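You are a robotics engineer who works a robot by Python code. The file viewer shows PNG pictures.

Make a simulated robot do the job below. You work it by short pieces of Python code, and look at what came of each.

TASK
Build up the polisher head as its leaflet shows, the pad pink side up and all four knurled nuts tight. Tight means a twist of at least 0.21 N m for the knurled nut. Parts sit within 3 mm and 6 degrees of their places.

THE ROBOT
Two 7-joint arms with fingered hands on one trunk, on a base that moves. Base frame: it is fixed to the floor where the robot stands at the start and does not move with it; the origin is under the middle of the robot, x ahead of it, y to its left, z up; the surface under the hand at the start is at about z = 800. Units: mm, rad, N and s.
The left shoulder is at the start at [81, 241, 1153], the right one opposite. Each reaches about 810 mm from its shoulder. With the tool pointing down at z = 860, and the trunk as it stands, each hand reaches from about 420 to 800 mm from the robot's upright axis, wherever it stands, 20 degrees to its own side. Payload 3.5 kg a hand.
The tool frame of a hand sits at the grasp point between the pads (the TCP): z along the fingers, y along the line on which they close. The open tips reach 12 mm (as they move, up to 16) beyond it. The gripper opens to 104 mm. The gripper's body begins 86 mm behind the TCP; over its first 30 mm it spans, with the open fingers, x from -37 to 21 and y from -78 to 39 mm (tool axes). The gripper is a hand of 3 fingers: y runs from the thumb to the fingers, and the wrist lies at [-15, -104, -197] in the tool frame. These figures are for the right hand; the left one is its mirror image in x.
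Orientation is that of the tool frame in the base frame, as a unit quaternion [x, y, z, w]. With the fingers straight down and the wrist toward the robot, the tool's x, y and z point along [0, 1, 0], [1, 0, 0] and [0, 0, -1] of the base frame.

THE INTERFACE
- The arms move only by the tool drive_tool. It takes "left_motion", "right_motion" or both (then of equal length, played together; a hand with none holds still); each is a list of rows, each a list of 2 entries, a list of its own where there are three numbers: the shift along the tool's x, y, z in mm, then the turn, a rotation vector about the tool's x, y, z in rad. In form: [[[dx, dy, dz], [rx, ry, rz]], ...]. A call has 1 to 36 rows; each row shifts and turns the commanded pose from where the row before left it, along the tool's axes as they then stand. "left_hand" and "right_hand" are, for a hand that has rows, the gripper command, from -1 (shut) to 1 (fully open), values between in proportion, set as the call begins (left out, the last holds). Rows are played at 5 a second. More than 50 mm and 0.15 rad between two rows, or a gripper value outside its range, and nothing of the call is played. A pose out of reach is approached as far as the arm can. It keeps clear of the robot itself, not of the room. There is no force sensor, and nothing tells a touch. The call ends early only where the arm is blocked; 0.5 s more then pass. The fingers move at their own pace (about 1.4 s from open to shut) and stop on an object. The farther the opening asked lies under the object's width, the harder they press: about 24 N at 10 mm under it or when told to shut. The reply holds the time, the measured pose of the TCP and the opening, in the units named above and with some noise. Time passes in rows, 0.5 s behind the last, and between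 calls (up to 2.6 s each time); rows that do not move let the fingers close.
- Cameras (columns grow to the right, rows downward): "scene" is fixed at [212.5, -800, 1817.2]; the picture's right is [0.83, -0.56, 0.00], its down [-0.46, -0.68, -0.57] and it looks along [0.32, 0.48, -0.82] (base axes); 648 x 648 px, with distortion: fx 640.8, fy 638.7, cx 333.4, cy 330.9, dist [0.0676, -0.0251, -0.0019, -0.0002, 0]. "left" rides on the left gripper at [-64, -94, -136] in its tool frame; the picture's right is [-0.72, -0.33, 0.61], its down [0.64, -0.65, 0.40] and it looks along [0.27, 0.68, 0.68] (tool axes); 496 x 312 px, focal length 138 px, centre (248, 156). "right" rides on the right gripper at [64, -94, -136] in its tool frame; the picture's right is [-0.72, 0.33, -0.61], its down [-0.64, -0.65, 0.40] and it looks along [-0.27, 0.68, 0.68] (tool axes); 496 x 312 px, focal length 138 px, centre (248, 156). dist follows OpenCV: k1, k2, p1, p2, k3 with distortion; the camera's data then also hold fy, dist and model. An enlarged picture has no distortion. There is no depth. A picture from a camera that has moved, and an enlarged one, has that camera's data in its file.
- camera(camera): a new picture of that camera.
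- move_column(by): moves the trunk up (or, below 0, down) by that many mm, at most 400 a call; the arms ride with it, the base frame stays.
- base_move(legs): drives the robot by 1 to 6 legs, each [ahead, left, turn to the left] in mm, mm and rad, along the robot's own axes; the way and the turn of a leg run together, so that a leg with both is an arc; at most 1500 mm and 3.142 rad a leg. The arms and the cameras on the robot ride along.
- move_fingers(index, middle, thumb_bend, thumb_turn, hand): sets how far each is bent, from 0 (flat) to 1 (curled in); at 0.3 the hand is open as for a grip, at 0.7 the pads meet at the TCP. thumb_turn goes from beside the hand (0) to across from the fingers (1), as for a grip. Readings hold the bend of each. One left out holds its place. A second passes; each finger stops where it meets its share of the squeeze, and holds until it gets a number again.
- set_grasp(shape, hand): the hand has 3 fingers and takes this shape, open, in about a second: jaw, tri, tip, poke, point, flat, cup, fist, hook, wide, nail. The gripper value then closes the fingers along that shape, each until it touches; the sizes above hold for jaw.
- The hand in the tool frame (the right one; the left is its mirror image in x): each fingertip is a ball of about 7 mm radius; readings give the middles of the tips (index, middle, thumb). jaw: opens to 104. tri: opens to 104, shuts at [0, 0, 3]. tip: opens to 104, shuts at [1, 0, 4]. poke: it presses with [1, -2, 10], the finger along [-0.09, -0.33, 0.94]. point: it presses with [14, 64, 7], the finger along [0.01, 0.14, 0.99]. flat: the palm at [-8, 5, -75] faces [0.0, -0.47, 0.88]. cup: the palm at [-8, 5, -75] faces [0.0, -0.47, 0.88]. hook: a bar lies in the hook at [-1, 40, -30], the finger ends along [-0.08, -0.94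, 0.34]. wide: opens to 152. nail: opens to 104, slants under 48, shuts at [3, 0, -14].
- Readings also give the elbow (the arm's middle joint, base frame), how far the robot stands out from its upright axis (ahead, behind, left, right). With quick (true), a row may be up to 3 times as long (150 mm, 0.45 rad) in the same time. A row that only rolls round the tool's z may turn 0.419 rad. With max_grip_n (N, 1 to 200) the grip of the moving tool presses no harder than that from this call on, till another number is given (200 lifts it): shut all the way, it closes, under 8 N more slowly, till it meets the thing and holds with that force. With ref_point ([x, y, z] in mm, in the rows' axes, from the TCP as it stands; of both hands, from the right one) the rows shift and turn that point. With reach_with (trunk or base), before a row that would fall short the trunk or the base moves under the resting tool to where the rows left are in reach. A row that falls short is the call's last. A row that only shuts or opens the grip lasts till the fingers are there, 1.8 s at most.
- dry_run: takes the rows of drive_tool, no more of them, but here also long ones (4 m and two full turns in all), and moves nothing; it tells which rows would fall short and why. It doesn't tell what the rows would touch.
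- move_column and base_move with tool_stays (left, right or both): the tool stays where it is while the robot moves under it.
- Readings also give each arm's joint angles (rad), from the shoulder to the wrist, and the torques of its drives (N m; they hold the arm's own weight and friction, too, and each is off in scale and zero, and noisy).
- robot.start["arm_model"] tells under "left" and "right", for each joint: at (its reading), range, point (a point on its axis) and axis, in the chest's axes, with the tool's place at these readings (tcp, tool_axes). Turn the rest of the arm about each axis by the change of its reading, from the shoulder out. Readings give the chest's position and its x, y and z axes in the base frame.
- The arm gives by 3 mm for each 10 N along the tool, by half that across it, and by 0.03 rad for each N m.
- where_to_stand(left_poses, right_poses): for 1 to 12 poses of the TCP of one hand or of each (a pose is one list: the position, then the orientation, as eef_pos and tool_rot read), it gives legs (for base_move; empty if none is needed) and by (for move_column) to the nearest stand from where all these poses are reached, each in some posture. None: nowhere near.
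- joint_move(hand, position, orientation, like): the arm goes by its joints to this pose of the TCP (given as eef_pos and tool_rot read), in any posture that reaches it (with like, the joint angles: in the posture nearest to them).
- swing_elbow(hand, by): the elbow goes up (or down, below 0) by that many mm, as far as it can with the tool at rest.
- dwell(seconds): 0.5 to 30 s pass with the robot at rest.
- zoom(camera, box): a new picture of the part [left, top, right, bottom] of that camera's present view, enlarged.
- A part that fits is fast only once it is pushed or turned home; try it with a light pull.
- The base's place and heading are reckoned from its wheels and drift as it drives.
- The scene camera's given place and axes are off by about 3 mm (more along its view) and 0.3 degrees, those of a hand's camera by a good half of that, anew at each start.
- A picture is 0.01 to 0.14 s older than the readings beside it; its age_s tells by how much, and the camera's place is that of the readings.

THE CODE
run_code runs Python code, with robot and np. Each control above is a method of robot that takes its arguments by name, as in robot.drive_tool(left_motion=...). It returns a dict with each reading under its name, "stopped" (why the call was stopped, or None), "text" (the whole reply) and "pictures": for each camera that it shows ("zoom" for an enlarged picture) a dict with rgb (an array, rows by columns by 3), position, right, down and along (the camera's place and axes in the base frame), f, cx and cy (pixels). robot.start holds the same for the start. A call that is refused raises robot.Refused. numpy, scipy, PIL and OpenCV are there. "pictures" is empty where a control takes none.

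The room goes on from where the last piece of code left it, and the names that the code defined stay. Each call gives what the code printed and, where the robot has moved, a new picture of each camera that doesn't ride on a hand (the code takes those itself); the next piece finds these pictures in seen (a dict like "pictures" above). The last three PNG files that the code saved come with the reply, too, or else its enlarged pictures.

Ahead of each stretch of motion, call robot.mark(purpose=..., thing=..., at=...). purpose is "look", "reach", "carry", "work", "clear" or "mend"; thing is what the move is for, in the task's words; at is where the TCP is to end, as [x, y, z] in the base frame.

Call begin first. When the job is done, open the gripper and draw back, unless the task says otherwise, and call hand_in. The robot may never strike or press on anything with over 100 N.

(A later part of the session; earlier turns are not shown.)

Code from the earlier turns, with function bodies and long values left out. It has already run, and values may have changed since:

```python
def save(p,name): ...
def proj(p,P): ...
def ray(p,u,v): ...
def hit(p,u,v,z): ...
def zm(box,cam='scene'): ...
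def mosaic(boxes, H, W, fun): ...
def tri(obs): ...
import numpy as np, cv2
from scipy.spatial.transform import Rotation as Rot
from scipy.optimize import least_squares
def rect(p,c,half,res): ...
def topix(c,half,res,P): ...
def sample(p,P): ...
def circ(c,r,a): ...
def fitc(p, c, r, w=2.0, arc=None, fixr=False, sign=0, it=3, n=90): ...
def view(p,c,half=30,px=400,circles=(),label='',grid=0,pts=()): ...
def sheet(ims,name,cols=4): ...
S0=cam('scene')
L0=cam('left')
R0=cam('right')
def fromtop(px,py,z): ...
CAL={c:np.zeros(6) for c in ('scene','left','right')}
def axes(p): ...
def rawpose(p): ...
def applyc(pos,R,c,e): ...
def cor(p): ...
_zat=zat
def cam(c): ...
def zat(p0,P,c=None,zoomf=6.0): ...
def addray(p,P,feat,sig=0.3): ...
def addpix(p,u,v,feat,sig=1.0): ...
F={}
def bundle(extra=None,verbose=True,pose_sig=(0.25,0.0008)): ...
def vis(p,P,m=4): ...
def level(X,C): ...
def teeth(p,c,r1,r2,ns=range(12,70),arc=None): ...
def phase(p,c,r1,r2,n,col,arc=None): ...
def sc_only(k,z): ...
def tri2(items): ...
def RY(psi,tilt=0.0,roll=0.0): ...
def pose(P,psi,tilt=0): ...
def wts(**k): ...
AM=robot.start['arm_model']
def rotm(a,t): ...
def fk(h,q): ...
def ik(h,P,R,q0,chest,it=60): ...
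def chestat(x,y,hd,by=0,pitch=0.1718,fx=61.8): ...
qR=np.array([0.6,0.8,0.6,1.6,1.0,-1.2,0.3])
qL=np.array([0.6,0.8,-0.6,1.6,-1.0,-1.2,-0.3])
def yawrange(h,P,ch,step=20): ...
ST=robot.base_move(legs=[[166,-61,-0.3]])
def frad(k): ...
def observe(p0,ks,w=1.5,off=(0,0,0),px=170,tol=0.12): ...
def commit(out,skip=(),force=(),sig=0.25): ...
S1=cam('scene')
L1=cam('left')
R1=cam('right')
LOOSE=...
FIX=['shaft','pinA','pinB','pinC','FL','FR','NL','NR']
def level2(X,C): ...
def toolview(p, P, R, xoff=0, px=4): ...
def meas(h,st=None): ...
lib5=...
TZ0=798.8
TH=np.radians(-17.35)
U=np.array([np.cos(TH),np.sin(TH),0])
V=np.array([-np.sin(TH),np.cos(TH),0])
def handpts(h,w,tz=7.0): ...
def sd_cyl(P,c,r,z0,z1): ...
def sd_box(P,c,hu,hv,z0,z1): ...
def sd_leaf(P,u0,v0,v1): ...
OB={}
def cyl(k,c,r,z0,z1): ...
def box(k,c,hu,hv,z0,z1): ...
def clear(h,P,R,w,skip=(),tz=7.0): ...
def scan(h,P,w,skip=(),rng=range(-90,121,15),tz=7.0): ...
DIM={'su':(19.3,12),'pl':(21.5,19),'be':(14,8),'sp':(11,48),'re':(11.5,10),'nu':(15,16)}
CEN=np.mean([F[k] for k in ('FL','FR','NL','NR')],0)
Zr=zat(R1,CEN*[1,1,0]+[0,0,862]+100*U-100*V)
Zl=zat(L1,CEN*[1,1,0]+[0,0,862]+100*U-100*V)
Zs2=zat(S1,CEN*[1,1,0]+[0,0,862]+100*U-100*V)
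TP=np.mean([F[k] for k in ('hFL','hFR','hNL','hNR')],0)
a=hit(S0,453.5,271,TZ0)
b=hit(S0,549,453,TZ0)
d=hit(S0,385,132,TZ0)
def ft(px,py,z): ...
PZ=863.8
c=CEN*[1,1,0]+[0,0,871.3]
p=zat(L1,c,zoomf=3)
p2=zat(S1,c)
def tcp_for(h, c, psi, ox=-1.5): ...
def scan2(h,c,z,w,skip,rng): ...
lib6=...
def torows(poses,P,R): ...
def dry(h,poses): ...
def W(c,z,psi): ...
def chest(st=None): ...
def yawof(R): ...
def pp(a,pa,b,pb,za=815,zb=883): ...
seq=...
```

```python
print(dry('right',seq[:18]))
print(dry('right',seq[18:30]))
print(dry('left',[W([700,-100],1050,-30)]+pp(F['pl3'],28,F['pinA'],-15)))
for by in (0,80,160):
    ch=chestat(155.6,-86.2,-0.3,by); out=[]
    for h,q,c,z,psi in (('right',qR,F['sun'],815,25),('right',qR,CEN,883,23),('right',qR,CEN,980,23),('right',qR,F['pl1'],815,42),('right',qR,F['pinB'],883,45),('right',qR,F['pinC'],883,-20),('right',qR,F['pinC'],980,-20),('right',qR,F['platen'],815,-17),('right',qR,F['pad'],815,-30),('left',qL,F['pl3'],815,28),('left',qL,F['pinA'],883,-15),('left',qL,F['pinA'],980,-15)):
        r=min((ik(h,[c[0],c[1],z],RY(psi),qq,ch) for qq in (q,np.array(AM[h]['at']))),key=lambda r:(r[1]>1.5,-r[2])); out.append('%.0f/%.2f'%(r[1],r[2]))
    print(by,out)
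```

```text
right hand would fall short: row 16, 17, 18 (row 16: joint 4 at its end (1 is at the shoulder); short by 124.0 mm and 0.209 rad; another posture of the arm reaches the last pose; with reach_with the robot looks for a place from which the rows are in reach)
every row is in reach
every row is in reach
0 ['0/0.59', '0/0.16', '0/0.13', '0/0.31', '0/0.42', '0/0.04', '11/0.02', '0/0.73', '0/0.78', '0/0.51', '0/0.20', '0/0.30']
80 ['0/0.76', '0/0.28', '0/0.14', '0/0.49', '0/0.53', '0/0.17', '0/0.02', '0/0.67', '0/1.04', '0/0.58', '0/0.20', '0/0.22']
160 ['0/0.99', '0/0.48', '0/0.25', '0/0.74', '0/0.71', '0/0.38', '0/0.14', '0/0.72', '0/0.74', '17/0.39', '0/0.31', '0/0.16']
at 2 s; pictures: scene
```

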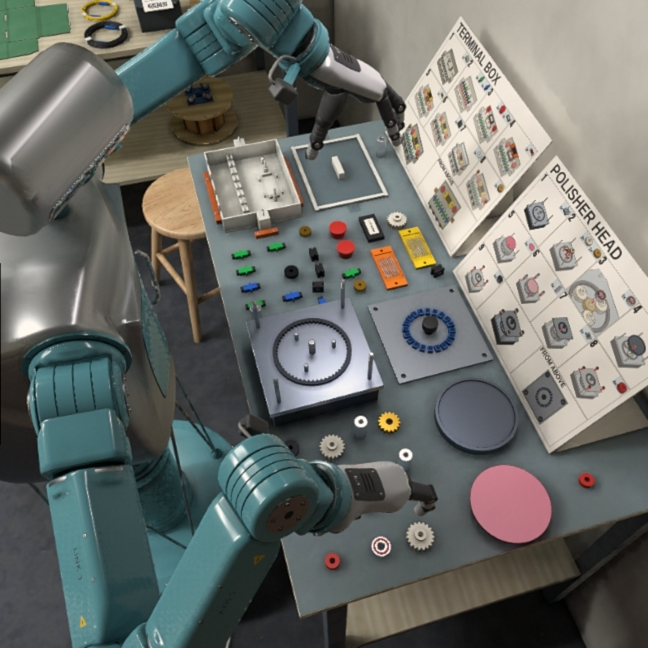

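```python
lib7=r'''
from scipy.spatial.transform import Slerp
WID={'left':104.,'right':104.}; LOG=[]
def dense(P0,R0,wps,acc=16.,wmax=0.135):
    pts=[np.array(P0,float)]+[np.array(w[0],float) for w in wps]; Rs=Rot.from_matrix([R0]+[w[1] for w in wps]); n=len(wps)
    vs=[w[2] if len(w)>2 and w[2] else 46. for w in wps]; bl=[w[3] if len(w)>3 else 30. for w in wps]
    L=[max(np.linalg.norm(pts[i+1]-pts[i]),1e-6) for i in range(n)]
    b=[0]+[min(bl[i],L[i]*(0.95 if i==0 else .5),L[i+1]*(0.95 if i==n-2 else .5)) for i in range(n-1)]+[0]
    P=[];S=[];Vv=[]
    for i in range(n):
        for t in np.linspace(b[i]/L[i],1-b[i+1]/L[i],60): P.append(pts[i]+(pts[i+1]-pts[i])*t); S.append(i+t); Vv.append(vs[i])
        if i<n-1 and b[i+1]>0:
            t0=1-b[i+1]/L[i]; t1=b[i+1]/L[i+1]; A=pts[i]+(pts[i+1]-pts[i])*t0; C=pts[i+1]+(pts[i+2]-pts[i+1])*t1
            for t in np.linspace(0,1,30)[1:-1]:
                P.append((1-t)**2*A+2*t*(1-t)*pts[i+1]+t*t*C); S.append((1-t)**2*(i+t0)+2*t*(1-t)*(i+1)+t*t*(i+1+t1)); Vv.append(max(vs[i],vs[i+1]) if min(vs[i],vs[i+1])>0 and 0 else vs[i]*(1-t)+vs[i+1]*t)
    P=np.array(P); S=np.clip(S,0,n); sl=Slerp(np.arange(n+1),Rs); Q=sl(S)
    dp=np.linalg.norm(np.diff(P,axis=0),axis=1); da=(Q[:-1].inv()*Q[1:]).magnitude(); ds=np.maximum(np.maximum(dp,da*46/wmax),1e-9)
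    v=np.array(Vv,float); v[1:]=np.minimum(46,v[1:]*ds/np.maximum(dp,1e-9)); v[0]=v[-1]=1.0
    for i in range(1,len(v)): v[i]=min(v[i],np.sqrt(v[i-1]**2+2*acc*ds[i-1]))
    for i in range(len(v)-2,-1,-1): v[i]=min(v[i],np.sqrt(v[i+1]**2+2*acc*ds[i]))
    T=np.concatenate([[0],np.cumsum(2*ds/(v[1:]+v[:-1]))])
    return T,P,S,sl
def sampled(d,n,delay=0):
    T,P,S,sl=d; t=np.clip((np.arange(1,n+1)-delay)/(n-delay),0,1)*T[-1]
    return [(np.array([np.interp(x,T,P[:,k]) for k in range(3)]),sl(np.interp(x,T,S)).as_matrix()) for x in t]
EST={}
def now(h): return EST[h] if h in EST else meas(h)
def after(r,hs):
    global ST; ST=r; LOG.append({k:v for k,v in r.items() if k not in('pictures','text')})
def go(right=None,left=None,wr=None,wl=None,grip=None,skip=(),check=True,test=False,delay=0,minclear=-1.0,show=True,**kw):
    ds={h:dense(*now(h),w) for h,w in (('right',right),('left',left)) if w}
    n=max(int(np.ceil(d[0][-1])) for d in ds.values())+delay; a=dict(kw); ps={}
    for h,d in ds.items():
        ps[h]=sampled(d,n,delay); w=wr if h=='right' else wl
        if w is not None: a[h+'_hand']=float(np.clip(-1+2*w/104,-1,1))
        if check:
            cl=[clear(h,p,r,WID[h] if w is None else w,skip) for p,r in ps[h]]; i=int(np.argmin([c[0] for c in cl]))
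            if show: print(h,'rows',n,'clear %.1f %s @%d'%(cl[i][0],cl[i][1],i))
            if cl[i][0]<minclear and not test: raise Exception('too close: %s %s'%(h,cl[i],))
        a[h+'_motion']=torows(ps[h],*now(h))
    assert n<=36,n
    if n>3 or test:
        t=robot.dry_run(**{k:v for k,v in a.items() if k.endswith('motion')})['text']
        if 'short' in t or test:
            print(t)
            if not test: raise Exception('short')
            return ps
    if grip is not None: a['max_grip_n']=grip
    r=robot.drive_tool(**a); after(r,ds)
    for h in ds:
        w=wr if h=='right' else wl
        if w is not None: WID[h]=w if w>0 else r[h+'_gripper_width']
        EST.pop(h,None); P,R=meas(h); Pt,Rt=ps[h][-1]
        if show: print(h,'at',P,'err',(P-Pt).round(1),np.degrees(Rot.from_matrix(R@Rt.T).as_rotvec()).round(2),'w',r[h+'_gripper_width'],'stopped',r['stopped'])
    return ps
def grip(h,w=0,force=None):
    a={h+'_motion':[[[0,0,0],[0,0,0]]],h+'_hand':float(np.clip(-1+2*w/104,-1,1))}
    if force is not None: a['max_grip_n']=force
    r=robot.drive_tool(**a); after(r,[h]); WID[h]=r[h+'_gripper_width']
    print(h,'w',r[h+'_gripper_width'],r[h+'_fingertips'],r[h+'_eef_pos'],r['stopped'])
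def mark(p,t,at): robot.mark(purpose=p,thing=t,at=[round(float(x),1) for x in at])
'''
exec(lib7)
gs=tcp_for('right',F['sun'],25)
mark('reach','sun gear',[gs[0],gs[1],875])
go(right=[W(gs,960,25)+(46,60),W(gs,875,25)],left=[W([600,-20],1050,-17)],wr=52,wl=54)
print(ST['text'])
```

```text
right rows 12 clear 20.5 base @11
left rows 12 clear 186.0 FL @8
right at [ 569.1 -430.1  872.8] err [-0.1  0.7 -2.2] [ 0.03  0.25 -0.35] w 51.9 stopped None
left at [ 600.7  -18.7 1051.1] err [0.7 1.3 1.1] [ 0.02  0.16 -0.25] w 53.7 stopped None
clock: 4.6
left_eef_pos: [600.7, -18.7, 1051.1]
left_tool_rot: [0.805, 0.593, -0.001, -0.001]
left_gripper_width: 53.7
left_shape: jaw
left_bend: [0.49, 0.49, 0.5, 1.0]
left_fingertips: [[-6.4, 34.3, 3.4], [11.6, 34.4, 4.4], [0.2, -34.9, 3.0]]
left_joint angles: [2.056, 1.028, -1.461, 2.498, 1.328, -1.6, 1.456]
left_joint torques: [8.42, -2.69, 3.38, -1.87, -0.73, 0.07, 0.13]
left_elbow: [541.0, 302.0, 1210.1]
right_eef_pos: [569.1, -430.1, 872.8]
right_tool_rot: [0.54, 0.842, -0.001, -0.002]
right_gripper_width: 51.9
right_shape: jaw
right_bend: [0.5, 0.5, 0.5, 1.0]
right_fingertips: [[6.0, 32.8, 4.7], [-11.1, 33.0, 3.4], [-0.5, -34.6, 2.7]]
right_joint angles: [-0.894, 2.292, 0.611, 2.011, 1.225, -0.332, 0.604]
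right_joint torques: [15.79, 1.99, 7.33, -1.75, 0.04, 0.58, 0.15]
right_elbow: [283.0, -603.3, 1235.1]
left joints allow a turn about the tool's z of: [4.189, -2.094]
right joints allow a turn about the tool's z of: [1.396, 0.0]
trunk travel left (down, up): [-250.0, 504.0]
robot x, y, heading: [156.1, -86.5, -0.3]
stands out: [558.0, 240.0, 547.0, 534.0]
chest position: [215.9, -103.3, 1156.0]
chest axes: [[0.9405, -0.2938, -0.171], [0.2982, 0.9545, 0.0], [0.1632, -0.0509, 0.9853]]
at 5 s; pictures: scene
```

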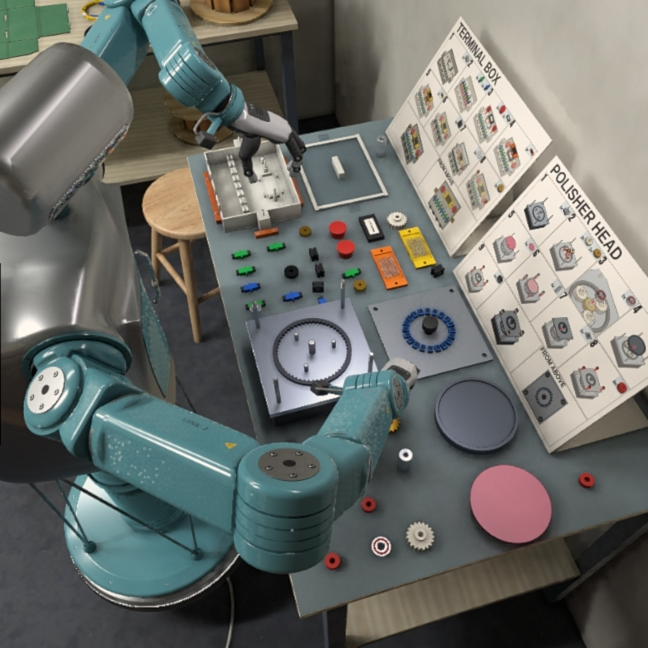

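```python
R2=cam('right'); L2=cam('left')
oR,iR=observe(R2,LOOSE+FIX,w=3); oL,iL=observe(L2,LOOSE+FIX,w=3)
sheet(iR+iL,'z1.png',11)
for o in (oR,oL): print([(k,(c-F[k])[:2].round(1).tolist()) for k,p,c,ok in o if ok])
def big(p,s=1.8): return cv2.resize(p['rgb'],None,fx=s,fy=s,interpolation=cv2.INTER_CUBIC)
sheet([big(R2),big(L2)],'z2.png',2)
P,R=meas('right'); print(R2['pos0']-(P+R@[64,-94,-136]))
```

```text
[('sun', [-0.9, 0.6]), ('pl1', [-0.5, 0.6]), ('pl3', [0.6, 0.9]), ('sp2', [-0.9, 0.9]), ('red1', [-0.6, 0.9]), ('red4', [-1.8, 1.2]), ('hFL', [-0.3, 0.3]), ('hNL', [-0.6, 0.3]), ('hNR', [-0.9, 0.3]), ('FR', [-1.8, -0.1])]
[('pl3', [0.6, -1.2]), ('nut4', [0.7, -1.5]), ('hFL', [1.2, -1.2]), ('hFR', [1.5, -1.5]), ('hNL', [0.9, -1.2]), ('hNR', [1.2, -1.6]), ('shaft', [1.1, -1.5]), ('pinB', [0.6, -0.8]), ('FL', [1.1, -1.2]), ('FR', [-0.7, 1.5]), ('NL', [0.8, -1.4])]
[-1.67781612  0.50868716 -1.80612002]
at 5 s; pictures: z1.png, z2.png
```

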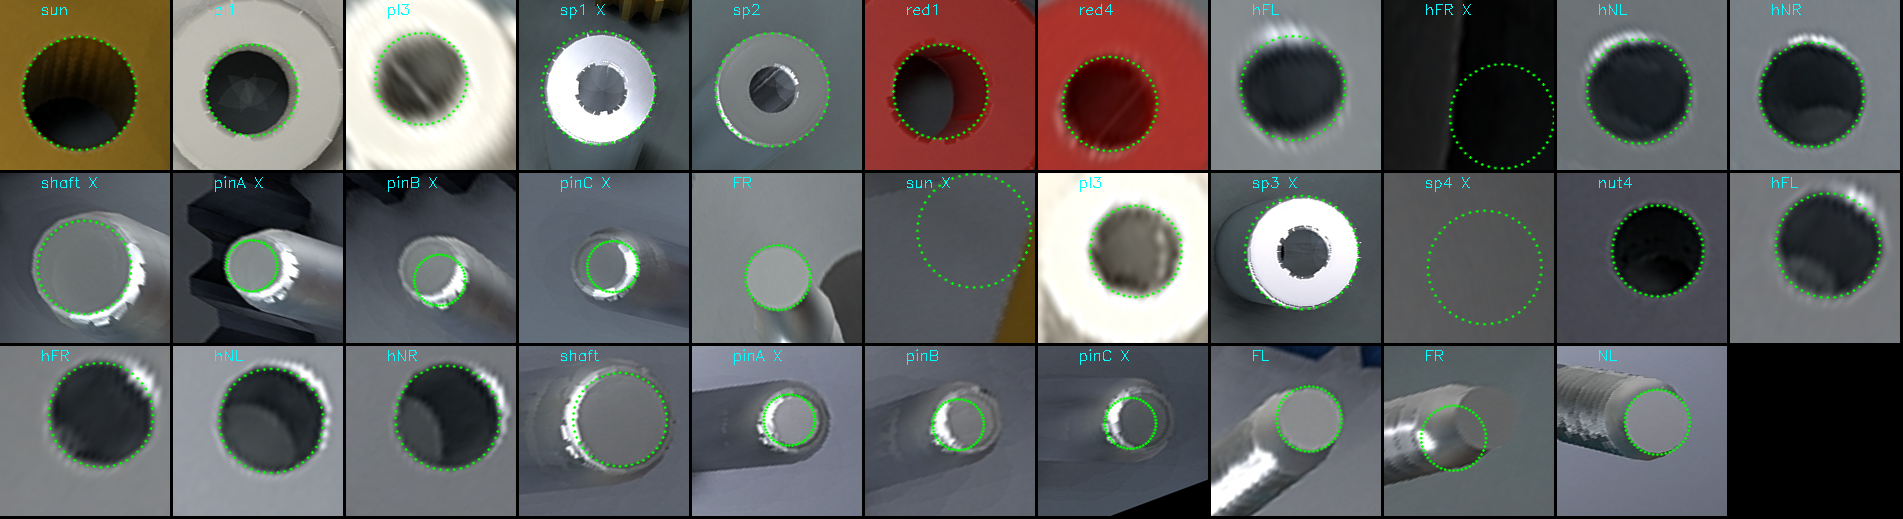

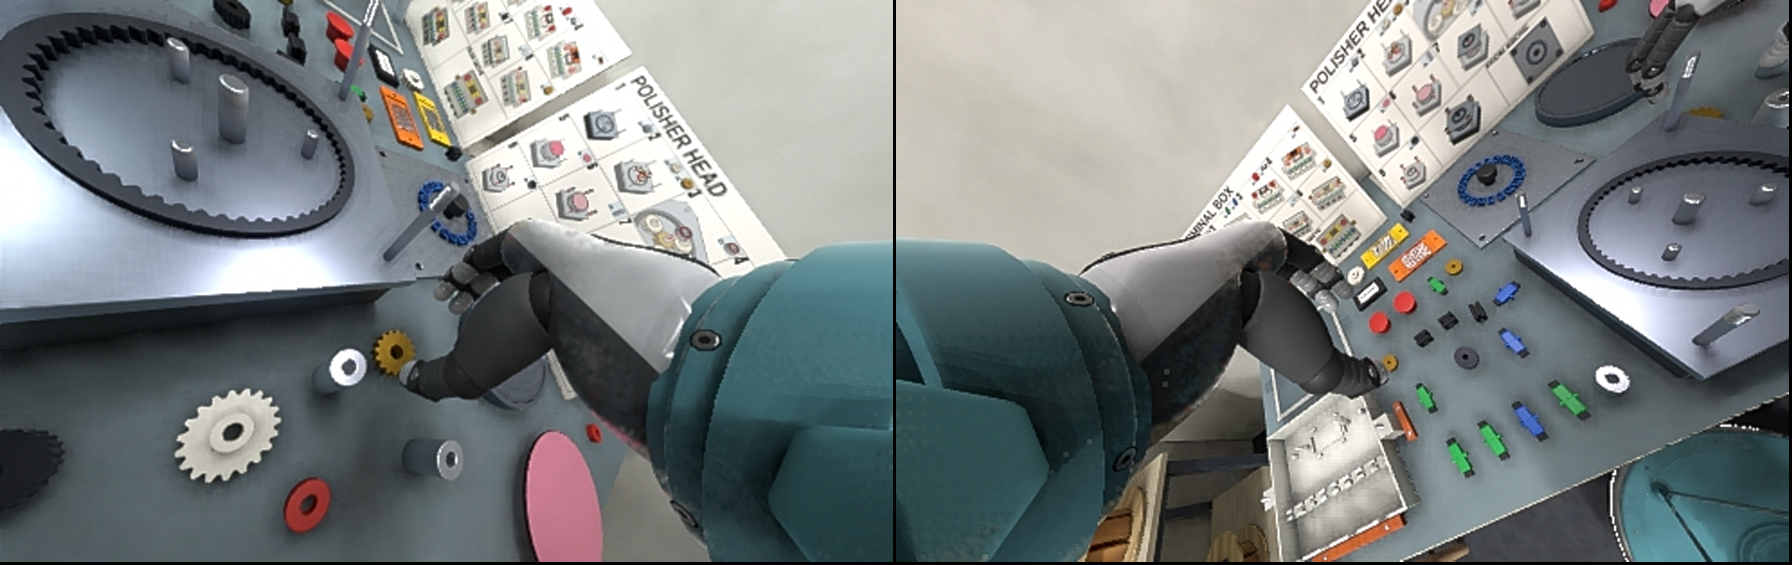

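```python
commit(oR,skip=('pl1',),force=('shaft','pinA')); commit(oL,skip=('pinB','FR'),force=('pinA',))
dk=bundle(level2,pose_sig=(0.5,0.0012)); print({k:F[k].round(1).tolist() for k in ('sun','shaft','FR','NL','pl1','pl3','nut1')})
for k,v in dk.items(): print(k[0],v[:3].round(2),(v[3:]*1000).round(1))
# camera-in-tool from the readings so far
def camtool(p,st):
    P,R=meas(p['cam'],st); return R.T@(p['pos0']-P),Rot.from_matrix(R.T@p['R0']).as_rotvec()
for p,st in ((R0,robot.start),(R2,ST),(L0,robot.start),(L2,ST)): print(p['cam'],*[x.round(4) for x in camtool(p,st)])
```

```text
scene [-1.2  1.8 -2.6] [-0.18 -0.2  -0.04] sd [1.5 1.4 1.5] [0.06 0.07 0.09]
left [-0.1  1.4 -1.4] [ 0.05 -0.03 -0.04] sd [1.  1.  1.3] [0.07 0.07 0.08]
right [1.5 0.4 1.6] [-0.09  0.04  0.17] sd [1.  0.9 1.2] [0.08 0.06 0.08]
epoch 1 [ 1.5049  0.2814 -0.0919  0.0028]
rms 0.11 worst [('pinB', 'right', np.float64(0.38)), ('pinC', 'scene', np.float64(0.29)), ('FR', 'right', np.float64(0.18)), ('pinB', 'left', np.float64(0.27)), ('pinA', 'right', np.float64(0.26)), ('sp4', 'right', np.float64(0.2))] feat sd [0.96 0.95 1.47]
{'sun': [569.0, -433.0, 811.0], 'shaft': [517.9, -267.3, 897.7], 'FR': [570.5, -367.5, 942.8], 'NL': [465.4, -167.2, 942.8], 'pl1': [460.7, -416.3, 818.0], 'pl3': [873.9, -49.0, 818.0], 'nut1': [399.7, -381.2, 814.9]}
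left [ 0.2  -0.03  0.26] [-0.3 -0.5 -0.9]
left [-0.09  0.46 -0.27] [-0.1 -0.1  1.2]
left [-0.12 -0.31 -0.05] [ 0.5  0.5 -0.5]
right [-0.09  0.01 -0.14] [ 0.5 -0.5  1.7]
right [-0.09  0.06  0.25] [-0.2  1.1 -0.5]
right [ 0.31 -0.03 -0.05] [-0.5 -0.5 -0.8]
right [  64.7161  -95.4    -135.7836] [-0.6763  0.8362  2.3437]
right [  65.158   -95.3057 -134.1862] [-0.6779  0.8392  2.3419]
left [ -63.206   -95.594  -137.1545] [-0.6771 -0.8378 -2.3453]
left [ -64.4921  -94.6129 -135.5086] [-0.6782 -0.8416 -2.3442]
at 5 s; pictures: none, as the robot has not moved
```

```python
lib8=r'''
MS={'right':[],'left':[]}
def mount(h):
    a=MS['right']+[(np.array([-p[0],p[1],p[2]]),np.array([r[0],-r[1],-r[2]])) for p,r in MS['left']]
    p=np.mean([x[0] for x in a],0); r=np.mean([x[1] for x in a],0)
    if h=='left': p=p*[-1,1,1]; r=r*[1,-1,-1]
    return p,Rot.from_rotvec(r).as_matrix()
def hcam(h):
    p=cam(h); MS[h].append(camtool(p,ST)); return p
def pnp(p0,out,skip=(),force=(),ps=(0.7,0.002),show=True):
    # refine this camera's pose from known features; returns the small correction
    cor(p0); pos,R=p0['position'].copy(),axes(p0).copy(); use=[(k,R.T@(c-pos)/np.linalg.norm(c-pos)) for k,p,c,ok in out if (ok and k not in skip) or k in force]
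    def rs(x):
        Rr=R@Rot.from_rotvec(x[3:]).as_matrix(); return np.array([np.cross(F[k]-pos-x[:3],Rr@d) for k,d in use]).reshape(-1,3)
    def fun(x):
        r=rs(x)/0.2; nr=np.linalg.norm(r,axis=1,keepdims=True); r=r/np.sqrt(np.maximum(nr/1.5,1))
        return np.concatenate([r.ravel(),x[:3]/ps[0],x[3:]/ps[1]])
    s=least_squares(fun,np.zeros(6),x_scale=[1,1,1,.003,.003,.003]); x=s.x
    if show: print('pnp',p0['cam'],x[:3].round(2),(x[3:]*1000).round(1),{k:round(float(e),2) for (k,d),e in zip(use,np.linalg.norm(rs(x),axis=1))})
    p0['fix']=(pos+x[:3],R@Rot.from_rotvec(x[3:]).as_matrix()); cor(p0); return x
_cor0=cor
def cor(p):
    if 'fix' in p:
        p['position']=p['fix'][0]; p['right'],p['down'],p['along']=p['fix'][1].T; return p
    return _cor0(p)
def zat(p0,P,c=None,zoomf=6.0):
    p=cor(_zat(cor(p0),P,p0['cam'],zoomf))
    if 'fix' in p0: p['fix']=p0['fix']
    return cor(p)
def tcp_from(p):
    h=p['cam']; mp,mR=mount(h); mp,mR=applyc(mp,mR,CAL[h],None); cor(p); R=axes(p)@mR.T; return p['position']-R@mp,R
'''
exec(lib8)
for p,st in ((R0,robot.start),(R2,ST),(L0,robot.start),(L2,ST)): MS[p['cam']].append(camtool(p,st))
print(mount('right'))
pnp(R2,oR,skip=('pl1',),force=('shaft','pinA')); EST['right']=tcp_from(R2); print(EST['right'][0],meas('right')[0],yawof(EST['right'][1]))
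TZ0=798.9; PZ=863.9; CEN=np.mean([F[k] for k in ('FL','FR','NL','NR')],0)
gs=tcp_for('right',F['sun'],25); gs[2]=811.5
mark('reach','sun gear',gs)
go(right=[(gs,RY(25),25)],skip=['sun'])
grip('right',0,12)
R3=hcam('right'); p=zat(R3,F['sun'],zoomf=4)
c,r,e=fitc(p,F['sun'],6.28,w=2,fixr=True); print(c,e)
sheet([big(p),view(p,F['sun'],35,560,circles=[(c,6.28),(c,19.2)],grid=10)],'z1.png',2)
```

```text
(array([  64.39306434,  -95.22817676, -135.65821048]), array([[-0.71902614, -0.64154525, -0.26724728],
       [ 0.32636088, -0.65119056,  0.6851565 ],
       [-0.6135878 ,  0.40542637,  0.67759831]]))
pnp right [-0.01 -1.07  0.69] [-1.5 -0.7 -1.1] {'sun': 0.03, 'pl3': 0.09, 'sp2': 0.12, 'red1': 0.09, 'red4': 0.05, 'hFL': 0.07, 'hNL': 0.05, 'hNR': 0.05, 'shaft': 0.11, 'pinA': 0.23, 'FR': 0.18}
[ 568.67523406 -430.62364415  872.01956216] [ 569.1 -430.1  872.8] 24.739399816888604
right rows 4 clear 11.2 sp1 @3
right at [ 568.9 -430.7  812.2] err [0.6 0.9 0.7] [ 0.17 -0.38  0.42] w 51.9 stopped None
right w 29.4 [[5.5, 20.0, 4.2], [-10.9, 19.8, 3.7], [-0.6, -23.6, 2.6]] [569.2, -430.9, 812.5] None
[ 571.05348919 -433.31753552  810.96541684] 0.046898747365964596
at 7 s; pictures: scene, z1.png
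```

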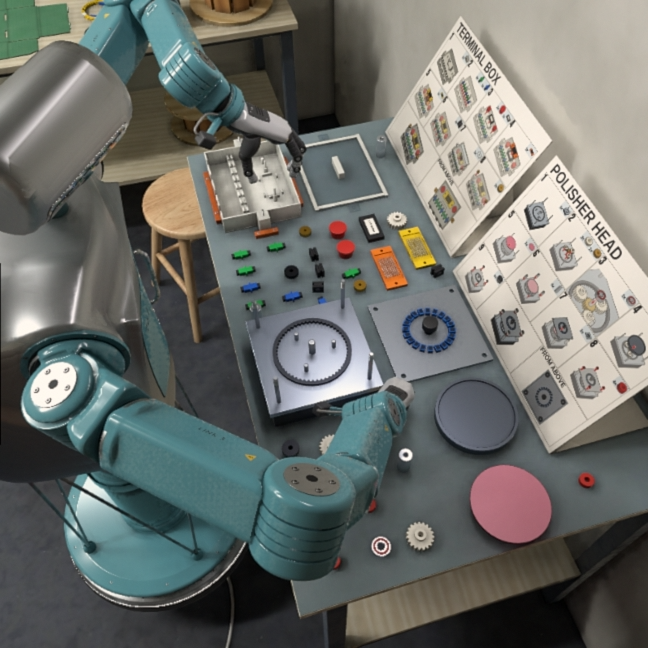

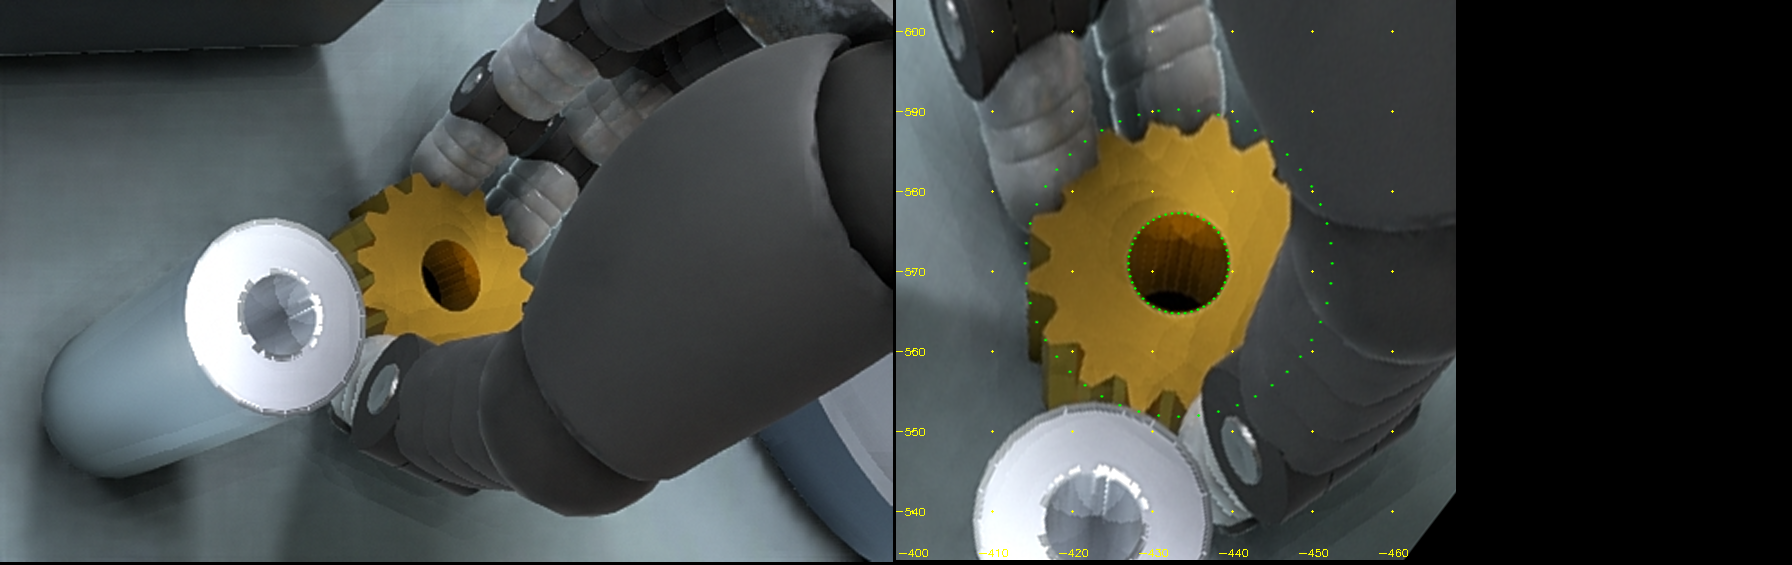

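```python
lib9=r'''
HELD={'right':None,'left':None}
_hp=handpts
def handpts(h,w,tz=4.0):
    P,r=_hp(h,w,4.0)
    if HELD[h] is not None:
        H=HELD[h]; c=H['c']; rr=min(3,H['h']/2); a=np.linspace(0,2*np.pi,max(12,int(H['r']*1.2)),endpoint=False)
        Q=np.concatenate([np.stack([c[0]+(H['r']-rr)*np.cos(a),c[1]+(H['r']-rr)*np.sin(a),0*a+c[2]+z],1) for z in np.linspace(rr,H['h']-rr,3)]+[np.array([[c[0],c[1],c[2]+H['h']-rr]])])
        P=np.vstack([P,Q]); r=np.concatenate([r,np.full(len(Q),rr)])
    return P,r
def hold(h,k,p,c,r,ht):
    P,R=tcp_from(p); HELD[h]=dict(k=k,c=R.T@(c-P),r=r,h=ht); OB.pop(k,None); print('held',k,HELD[h]['c'].round(2),'tcp',P.round(1))
def for_part(h,c,psi):
    R=RY(psi); return np.array(c,float)-R@HELD[h]['c'],R
def held_at(h):
    P,R=now(h); return P+R@HELD[h]['c']
'''
exec(lib9)
hold('right','sun',R3,c,19.2,12)
print(phase(p,c,17.8,18.6,16,sample(p,circ(c,10,np.linspace(0,6,20))).mean(0),(100,60)))
EST['right']=tcp_from(R3)
tg=for_part('right',[CEN[0],CEN[1],F['shaft'][2]+5+12],23)
mark('carry','sun gear',tg[0])
P=now('right')[0]
go(right=[W(P,972,25)+(46,35),W(tg[0],972,23)+(46,35),tg+(30,)])
R4=hcam('right'); L4=hcam('left')
oR,iR=observe(R4,FIX+['hFL','hNL','hNR','hFR','nut4','sp3','pl3','pl1','sp1','nut1'],w=2.4); oL,iL=observe(L4,FIX+['hFL','hNL','hNR','hFR','nut4','pl3'],w=2.4)
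sheet(iR+iL,'z1.png',11)
sheet([big(R4),big(zat(L4,tg[0]))],'z2.png',2)
```

```text
held sun [-2.2  -0.06  1.14] tcp [ 570.2 -431.3  812.1]
(np.float64(7.225795827157165), np.float64(15.297622162929693))
right rows 11 clear 5.1 shaft @10
right at [ 516.  -264.1  917.6] err [-1.1  1.2  1.8] [0.16 0.03 0.  ] w 28.3 stopped None
at 10 s; pictures: scene, z1.png, z2.png
```

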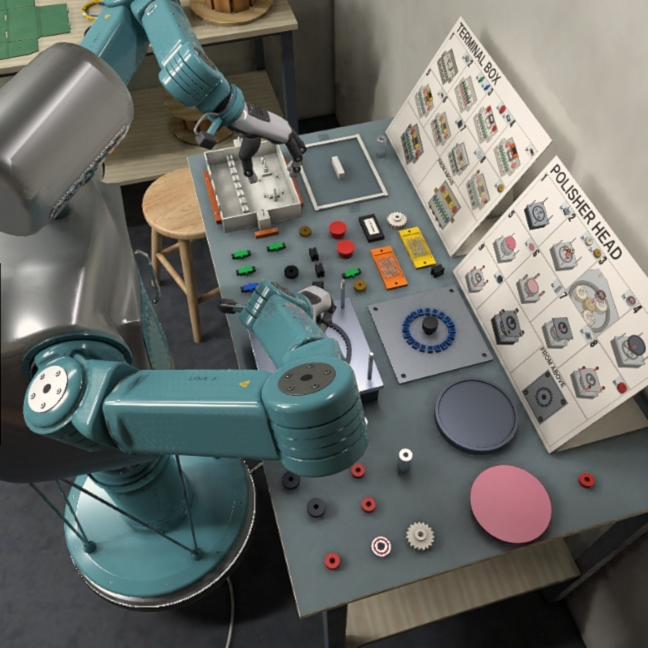

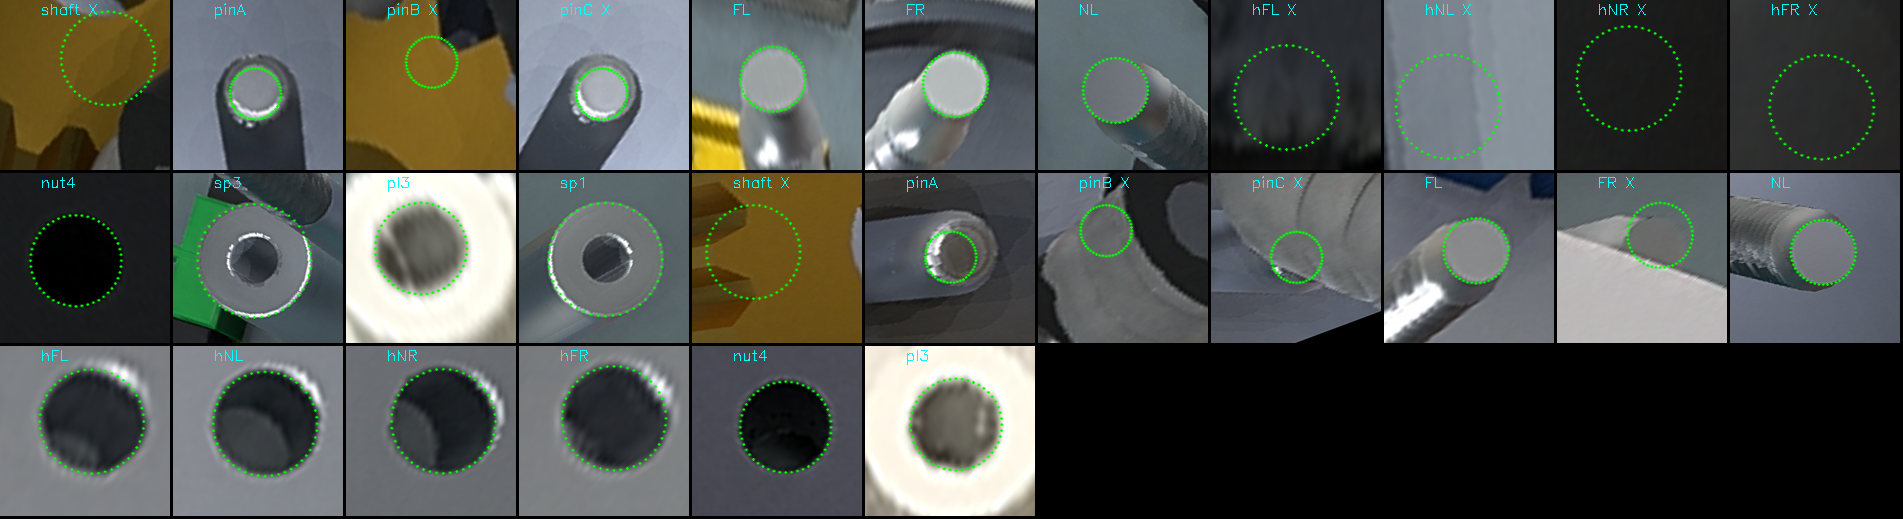

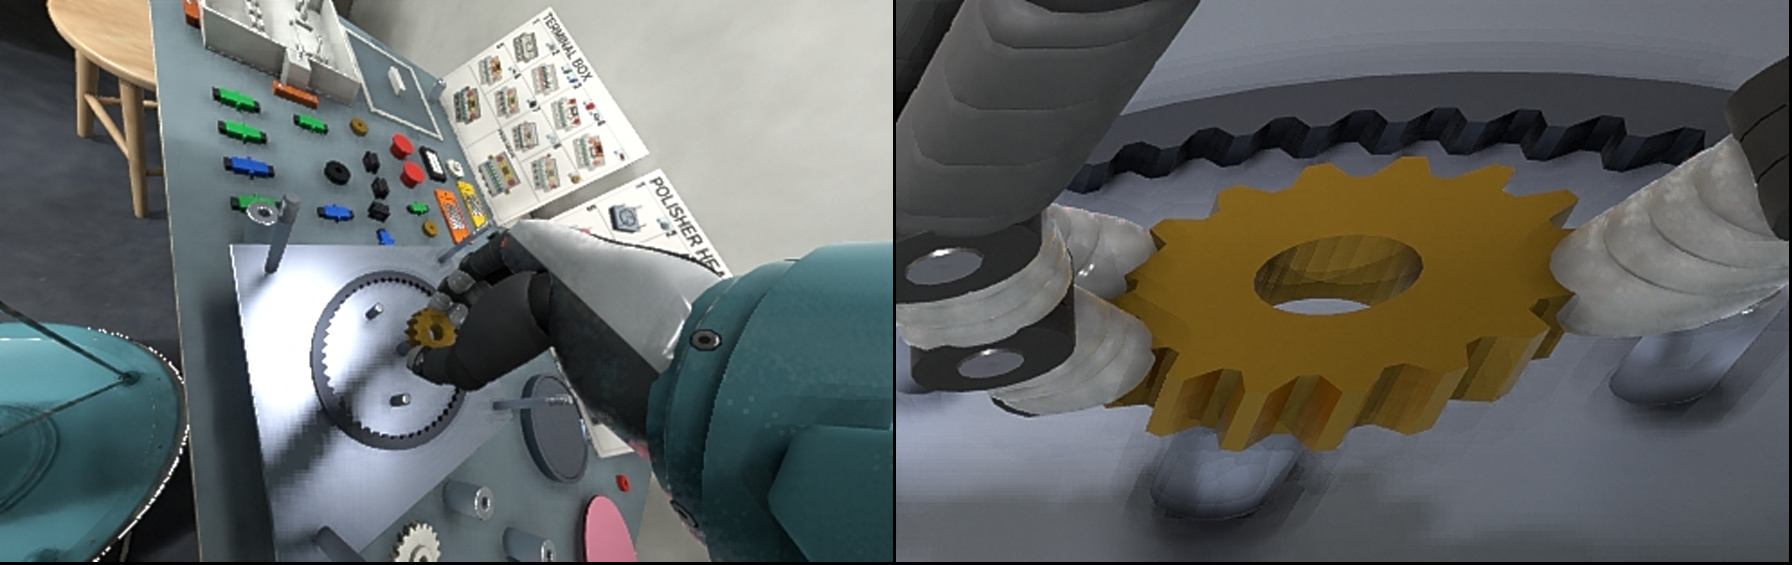

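```python
commit(oR,force=('pinC',)); commit(oL,skip=('pinA',))
dk=bundle(level2,pose_sig=(0.5,0.0012)); CEN=np.mean([F[k] for k in ('FL','FR','NL','NR')],0); print(CEN,F['shaft'])
def refit(out):
    for k,p,c,ok in out:
        d=axes(p).T@(c-p['position']); cor(p); c[:]=p['position']+axes(p)@d
refit(oR); refit(oL)
pnp(R4,oR,force=('pinC',)); pnp(L4,oL,skip=('pinA',))
lib10=r'''
def findc(p,P,r0,w=2.5,arc=None,step=0.3):
    a=np.linspace(0,2*np.pi,48,endpoint=False) if arc is None else np.radians(np.linspace(arc[0]-arc[1],arc[0]+arc[1],48))
    g=np.arange(-w,w+.01,step); D=np.array([(x,y,0) for x in g for y in g])
    C1=(circ(P,r0-.35,a)[None]+D[:,None]).reshape(-1,3); C2=(circ(P,r0+.35,a)[None]+D[:,None]).reshape(-1,3)
    s=np.sqrt(np.linalg.norm(sample(p,C1)-sample(p,C2),axis=1)).reshape(len(D),-1).mean(1)
    c,r,e=fitc(p,P+D[s.argmax()],r0,w=0.6,fixr=True,it=2,arc=arc); r2=fitc(p,c,r0,w=0.6,it=1,arc=arc)[1]
    return c,r2,e
def see_held(h,cams,r0,dz=0,half=None,name='z1.png',w=2.5,arcs=None):
    EST[h]=tcp_from(cams[0]); P=held_at(h)+[0,0,dz]; it=[]; ims=[]
    for i,p0 in enumerate(cams):
        p=zat(p0,P); c,r,e=findc(p,P,r0,w,arc=None if arcs is None else arcs[i]); it.append((p,c)); print(p0['cam'],c.round(2),'r %.2f e %.2f'%(r,e))
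        ims.append(view(p,P,half or HELD[h]['r']+8,450,circles=[(c,r0)]))
    sheet(ims,name,3)
    if len(it)>1:
        X=tri2(it); print('pred',P.round(2),'tri',X.round(2),'gap',[np.linalg.norm(np.cross(X-p['position'],(c-p['position'])/np.linalg.norm(c-p['position']))).round(2) for p,c in it]); return X-[0,0,dz],it
    print('pred',P.round(2)); return it[0][1]-[0,0,dz],it
'''
exec(lib10)
X,it=see_held('right',[R4,L4],6.28); print(EST['right'][0],meas('right')[0],Rot.from_matrix(EST['right'][1]@RY(23).T).as_rotvec())
```

```text
scene [-1.1  2.  -2.8] [-0.18 -0.21 -0.08] sd [1.4 1.3 1.4] [0.05 0.07 0.08]
left [ 0.2  1.5 -1.9] [ 0.03 -0.05 -0.05] sd [1.  0.9 1.2] [0.07 0.07 0.07]
right [1.7 0.7 1.7] [-0.07  0.03  0.14] sd [1.  0.9 1.2] [0.07 0.06 0.07]
epoch 1 [ 1.3906  0.2349 -0.069   0.0029]
rms 0.11 worst [('pinB', 'right', np.float64(0.4)), ('FR', 'right', np.float64(0.2)), ('pinB', 'left', np.float64(0.28)), ('pinA', 'right', np.float64(0.26)), ('pinA', 'right', np.float64(0.26)), ('pl3', 'right', np.float64(0.2))] feat sd [0.89 0.91 1.45]
[ 517.59053355 -267.54993974  943.0700936 ] [ 517.6139106  -267.55267863  897.87826196]
pnp right [ 0.5  -0.17 -0.33] [-0.4 -0.4 -0.1] {'pinA': 0.22, 'pinC': 0.19, 'FL': 0.08, 'FR': 0.03, 'NL': 0.05, 'nut4': 0.02, 'sp3': 0.07, 'pl3': 0.03, 'sp1': 0.19}
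pnp left [-0.28  0.28  0.08] [-0.2  0.1  1.2] {'FL': 0.04, 'NL': 0.03, 'hFL': 0.04, 'hNL': 0.07, 'hNR': 0.09, 'hFR': 0.05, 'nut4': 0.07, 'pl3': 0.08}
right [ 516.98 -265.93  915.94] r 6.24 e 0.07
left [ 516.77 -266.06  915.94] r 6.29 e 0.05
pred [ 517.08 -265.66  915.94] tri [ 516.76 -265.88  916.2 ] gap [np.float64(0.01), np.float64(0.01)]
[ 516.28097366 -263.61321257  917.0885918 ] [ 516.  -264.1  917.6] [ 7.85419858e-05  2.33872172e-03 -1.80022454e-03]
at 10 s; pictures: z1.png
```

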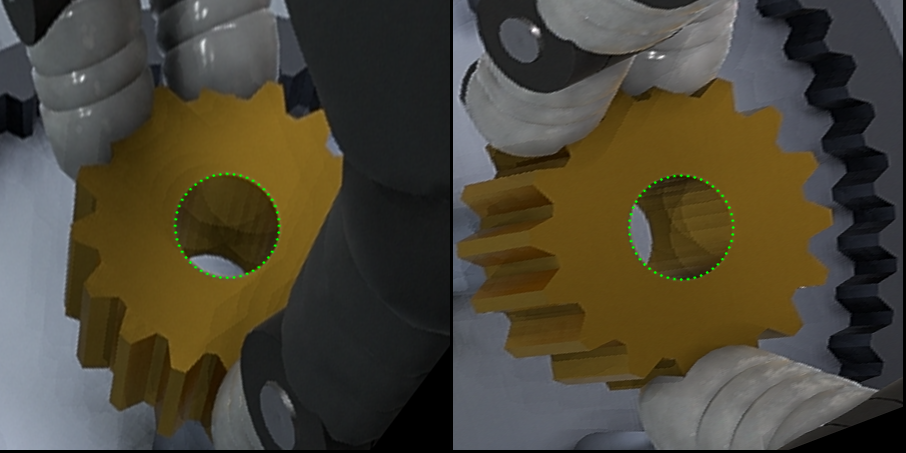

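```python
def sethold(h,X):
    P,R=now(h); HELD[h]['c']=R.T@(X-P)
sethold('right',X)
for k in ('FL','FR','NL','NR'): cyl(k,F[k],4,860,F[k][2])
for k in ('pinA','pinB','pinC'): cyl(k,F[k],3.6,860,F[k][2])
cyl('shaft',F['shaft'],5.6,860,F['shaft'][2]); PZ=864.1; box('base',CEN,97,97,TZ0,PZ)
a=for_part('right',[CEN[0],CEN[1],913],23); b=for_part('right',[CEN[0],CEN[1],905],23); c=for_part('right',[CEN[0],CEN[1],PZ+12+1],23)
mark('carry','sun gear',c[0])
go(right=[a+(4,0),b+(5,0),c+(10,)],skip=['shaft'])
R5=hcam('right'); L5=hcam('left'); L5['fix']=L4['fix']; cor(L5)
X,it=see_held('right',[R5,L5],19.0,w=1.0); print(ST['right_fingertips'])
```

```text
right rows 6 clear 1.0 base @5
right at [ 516.8 -267.3  879.6] err [-0.3 -2.   1.6] [ 0.06  0.1  -0.16] w 28.3 stopped None
right [ 517.2  -267.49  877.14] r 19.00 e 0.21
left [ 517.58 -267.95  877.14] r 19.04 e 0.25
pred [ 517.7  -268.07  877.14] tri [ 517.44 -267.69  877.14] gap [np.float64(0.25), np.float64(0.25)]
[[5.5, 20.0, 4.2], [-10.9, 19.8, 3.7], [-0.6, -23.6, 2.6]]
at 12 s; pictures: scene, z1.png
```

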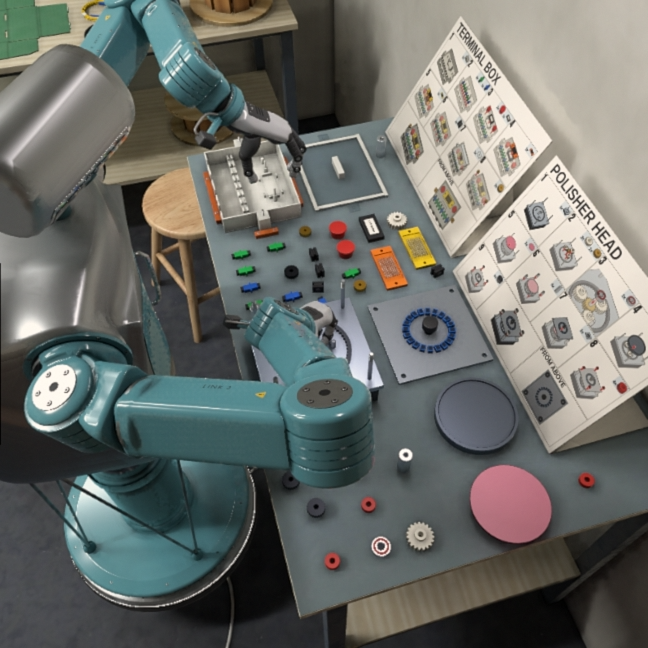

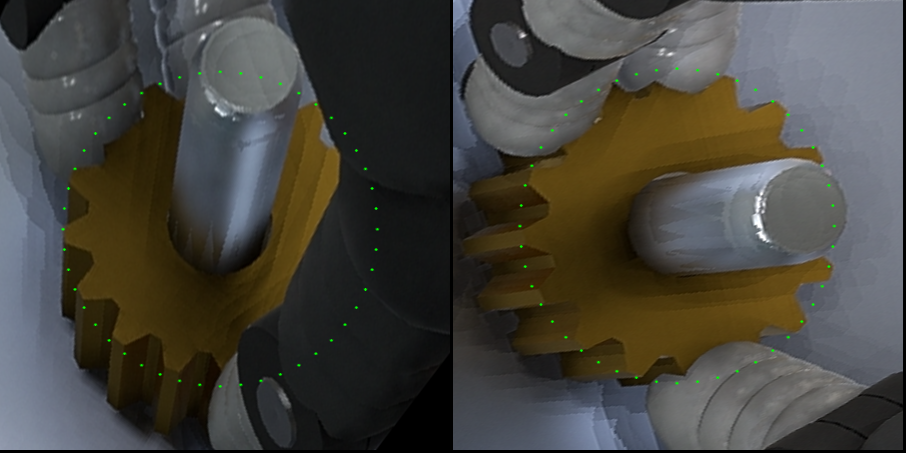

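```python
def release(h,w):
    HELD[h]=None; grip(h,w); WID[h]=w
mark('clear','sun gear',now('right')[0])
release('right',45); cyl('sunp',CEN,17,PZ,PZ+12)
for k in LOOSE[1:17]: cyl(k,F[k],DIM[k[:2]][0],TZ0,TZ0+DIM[k[:2]][1])
g=tcp_for('right',F['pl1'],40,-2.2); g[2]=811.8
mark('reach','planet gear',g)
P=now('right')[0]
go(right=[W(P,968,23)+(46,35),W(g,968,40)+(46,50),W(g,845,40)],wr=49,skip=['sunp'])
def look(h,ks,w=2.4,name='z2.png',skip=(),force=(),extra=[]):
    p=hcam(h); o,i=observe(p,ks,w=w); pnp(p,o,skip,force); EST[h]=tcp_from(p); print('tcp',EST[h][0].round(1),'read',meas(h)[0],'yaw %.1f'%yawof(EST[h][1]))
    if name: sheet(i+extra,name,11)
    return p,o
R6,o=look('right',['pl1','sp1','sp2','red1','red2','nut1','nut2','nut3','NR','FR','NL','FL','pl2','bear'])
S2=cam('scene'); p=zat(L4,CEN*[1,1,0]+[0,0,876]); sheet([big(R6),view(p,CEN*[1,1,0]+[0,0,876.1],45,560,circles=[(CEN*[1,1,0]+[0,0,876.1],19.2)])],'z1.png')
c=CEN*[1,1,0]+[0,0,876.1]; sunph=phase(p,c,17.8,18.6,16,sample(p,circ(c,12,np.linspace(0,6,20))).mean(0),(-90,100)); print(sunph)
```

```text
right w 43.1 [[6.0, 28.6, 4.1], [-12.6, 30.4, 4.0], [-0.1, -32.0, 3.5]] [517.0, -267.3, 879.5] None
right rows 11 clear 4.9 pinC @0
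right at [ 458.9 -417.8  844.1] err [-0.2 -2.9 -0.9] [-0.25 -0.26  0.1 ] w 47.4 stopped None
pnp right [-0.93 -0.44 -0.12] [ 1.8 -0.3  1.6] {'pl1': 0.19, 'sp2': 0.58, 'red1': 0.08, 'red2': 0.07, 'nut1': 0.01, 'nut2': 0.04, 'nut3': 0.04, 'FR': 0.47, 'FL': 0.06}
tcp [ 458.6 -418.   844.5] read [ 458.9 -417.8  844.1] yaw 40.1
(np.float64(5.404616755848786), np.float64(4.200681183553399))
at 16 s; pictures: scene, z2.png, z1.png
```

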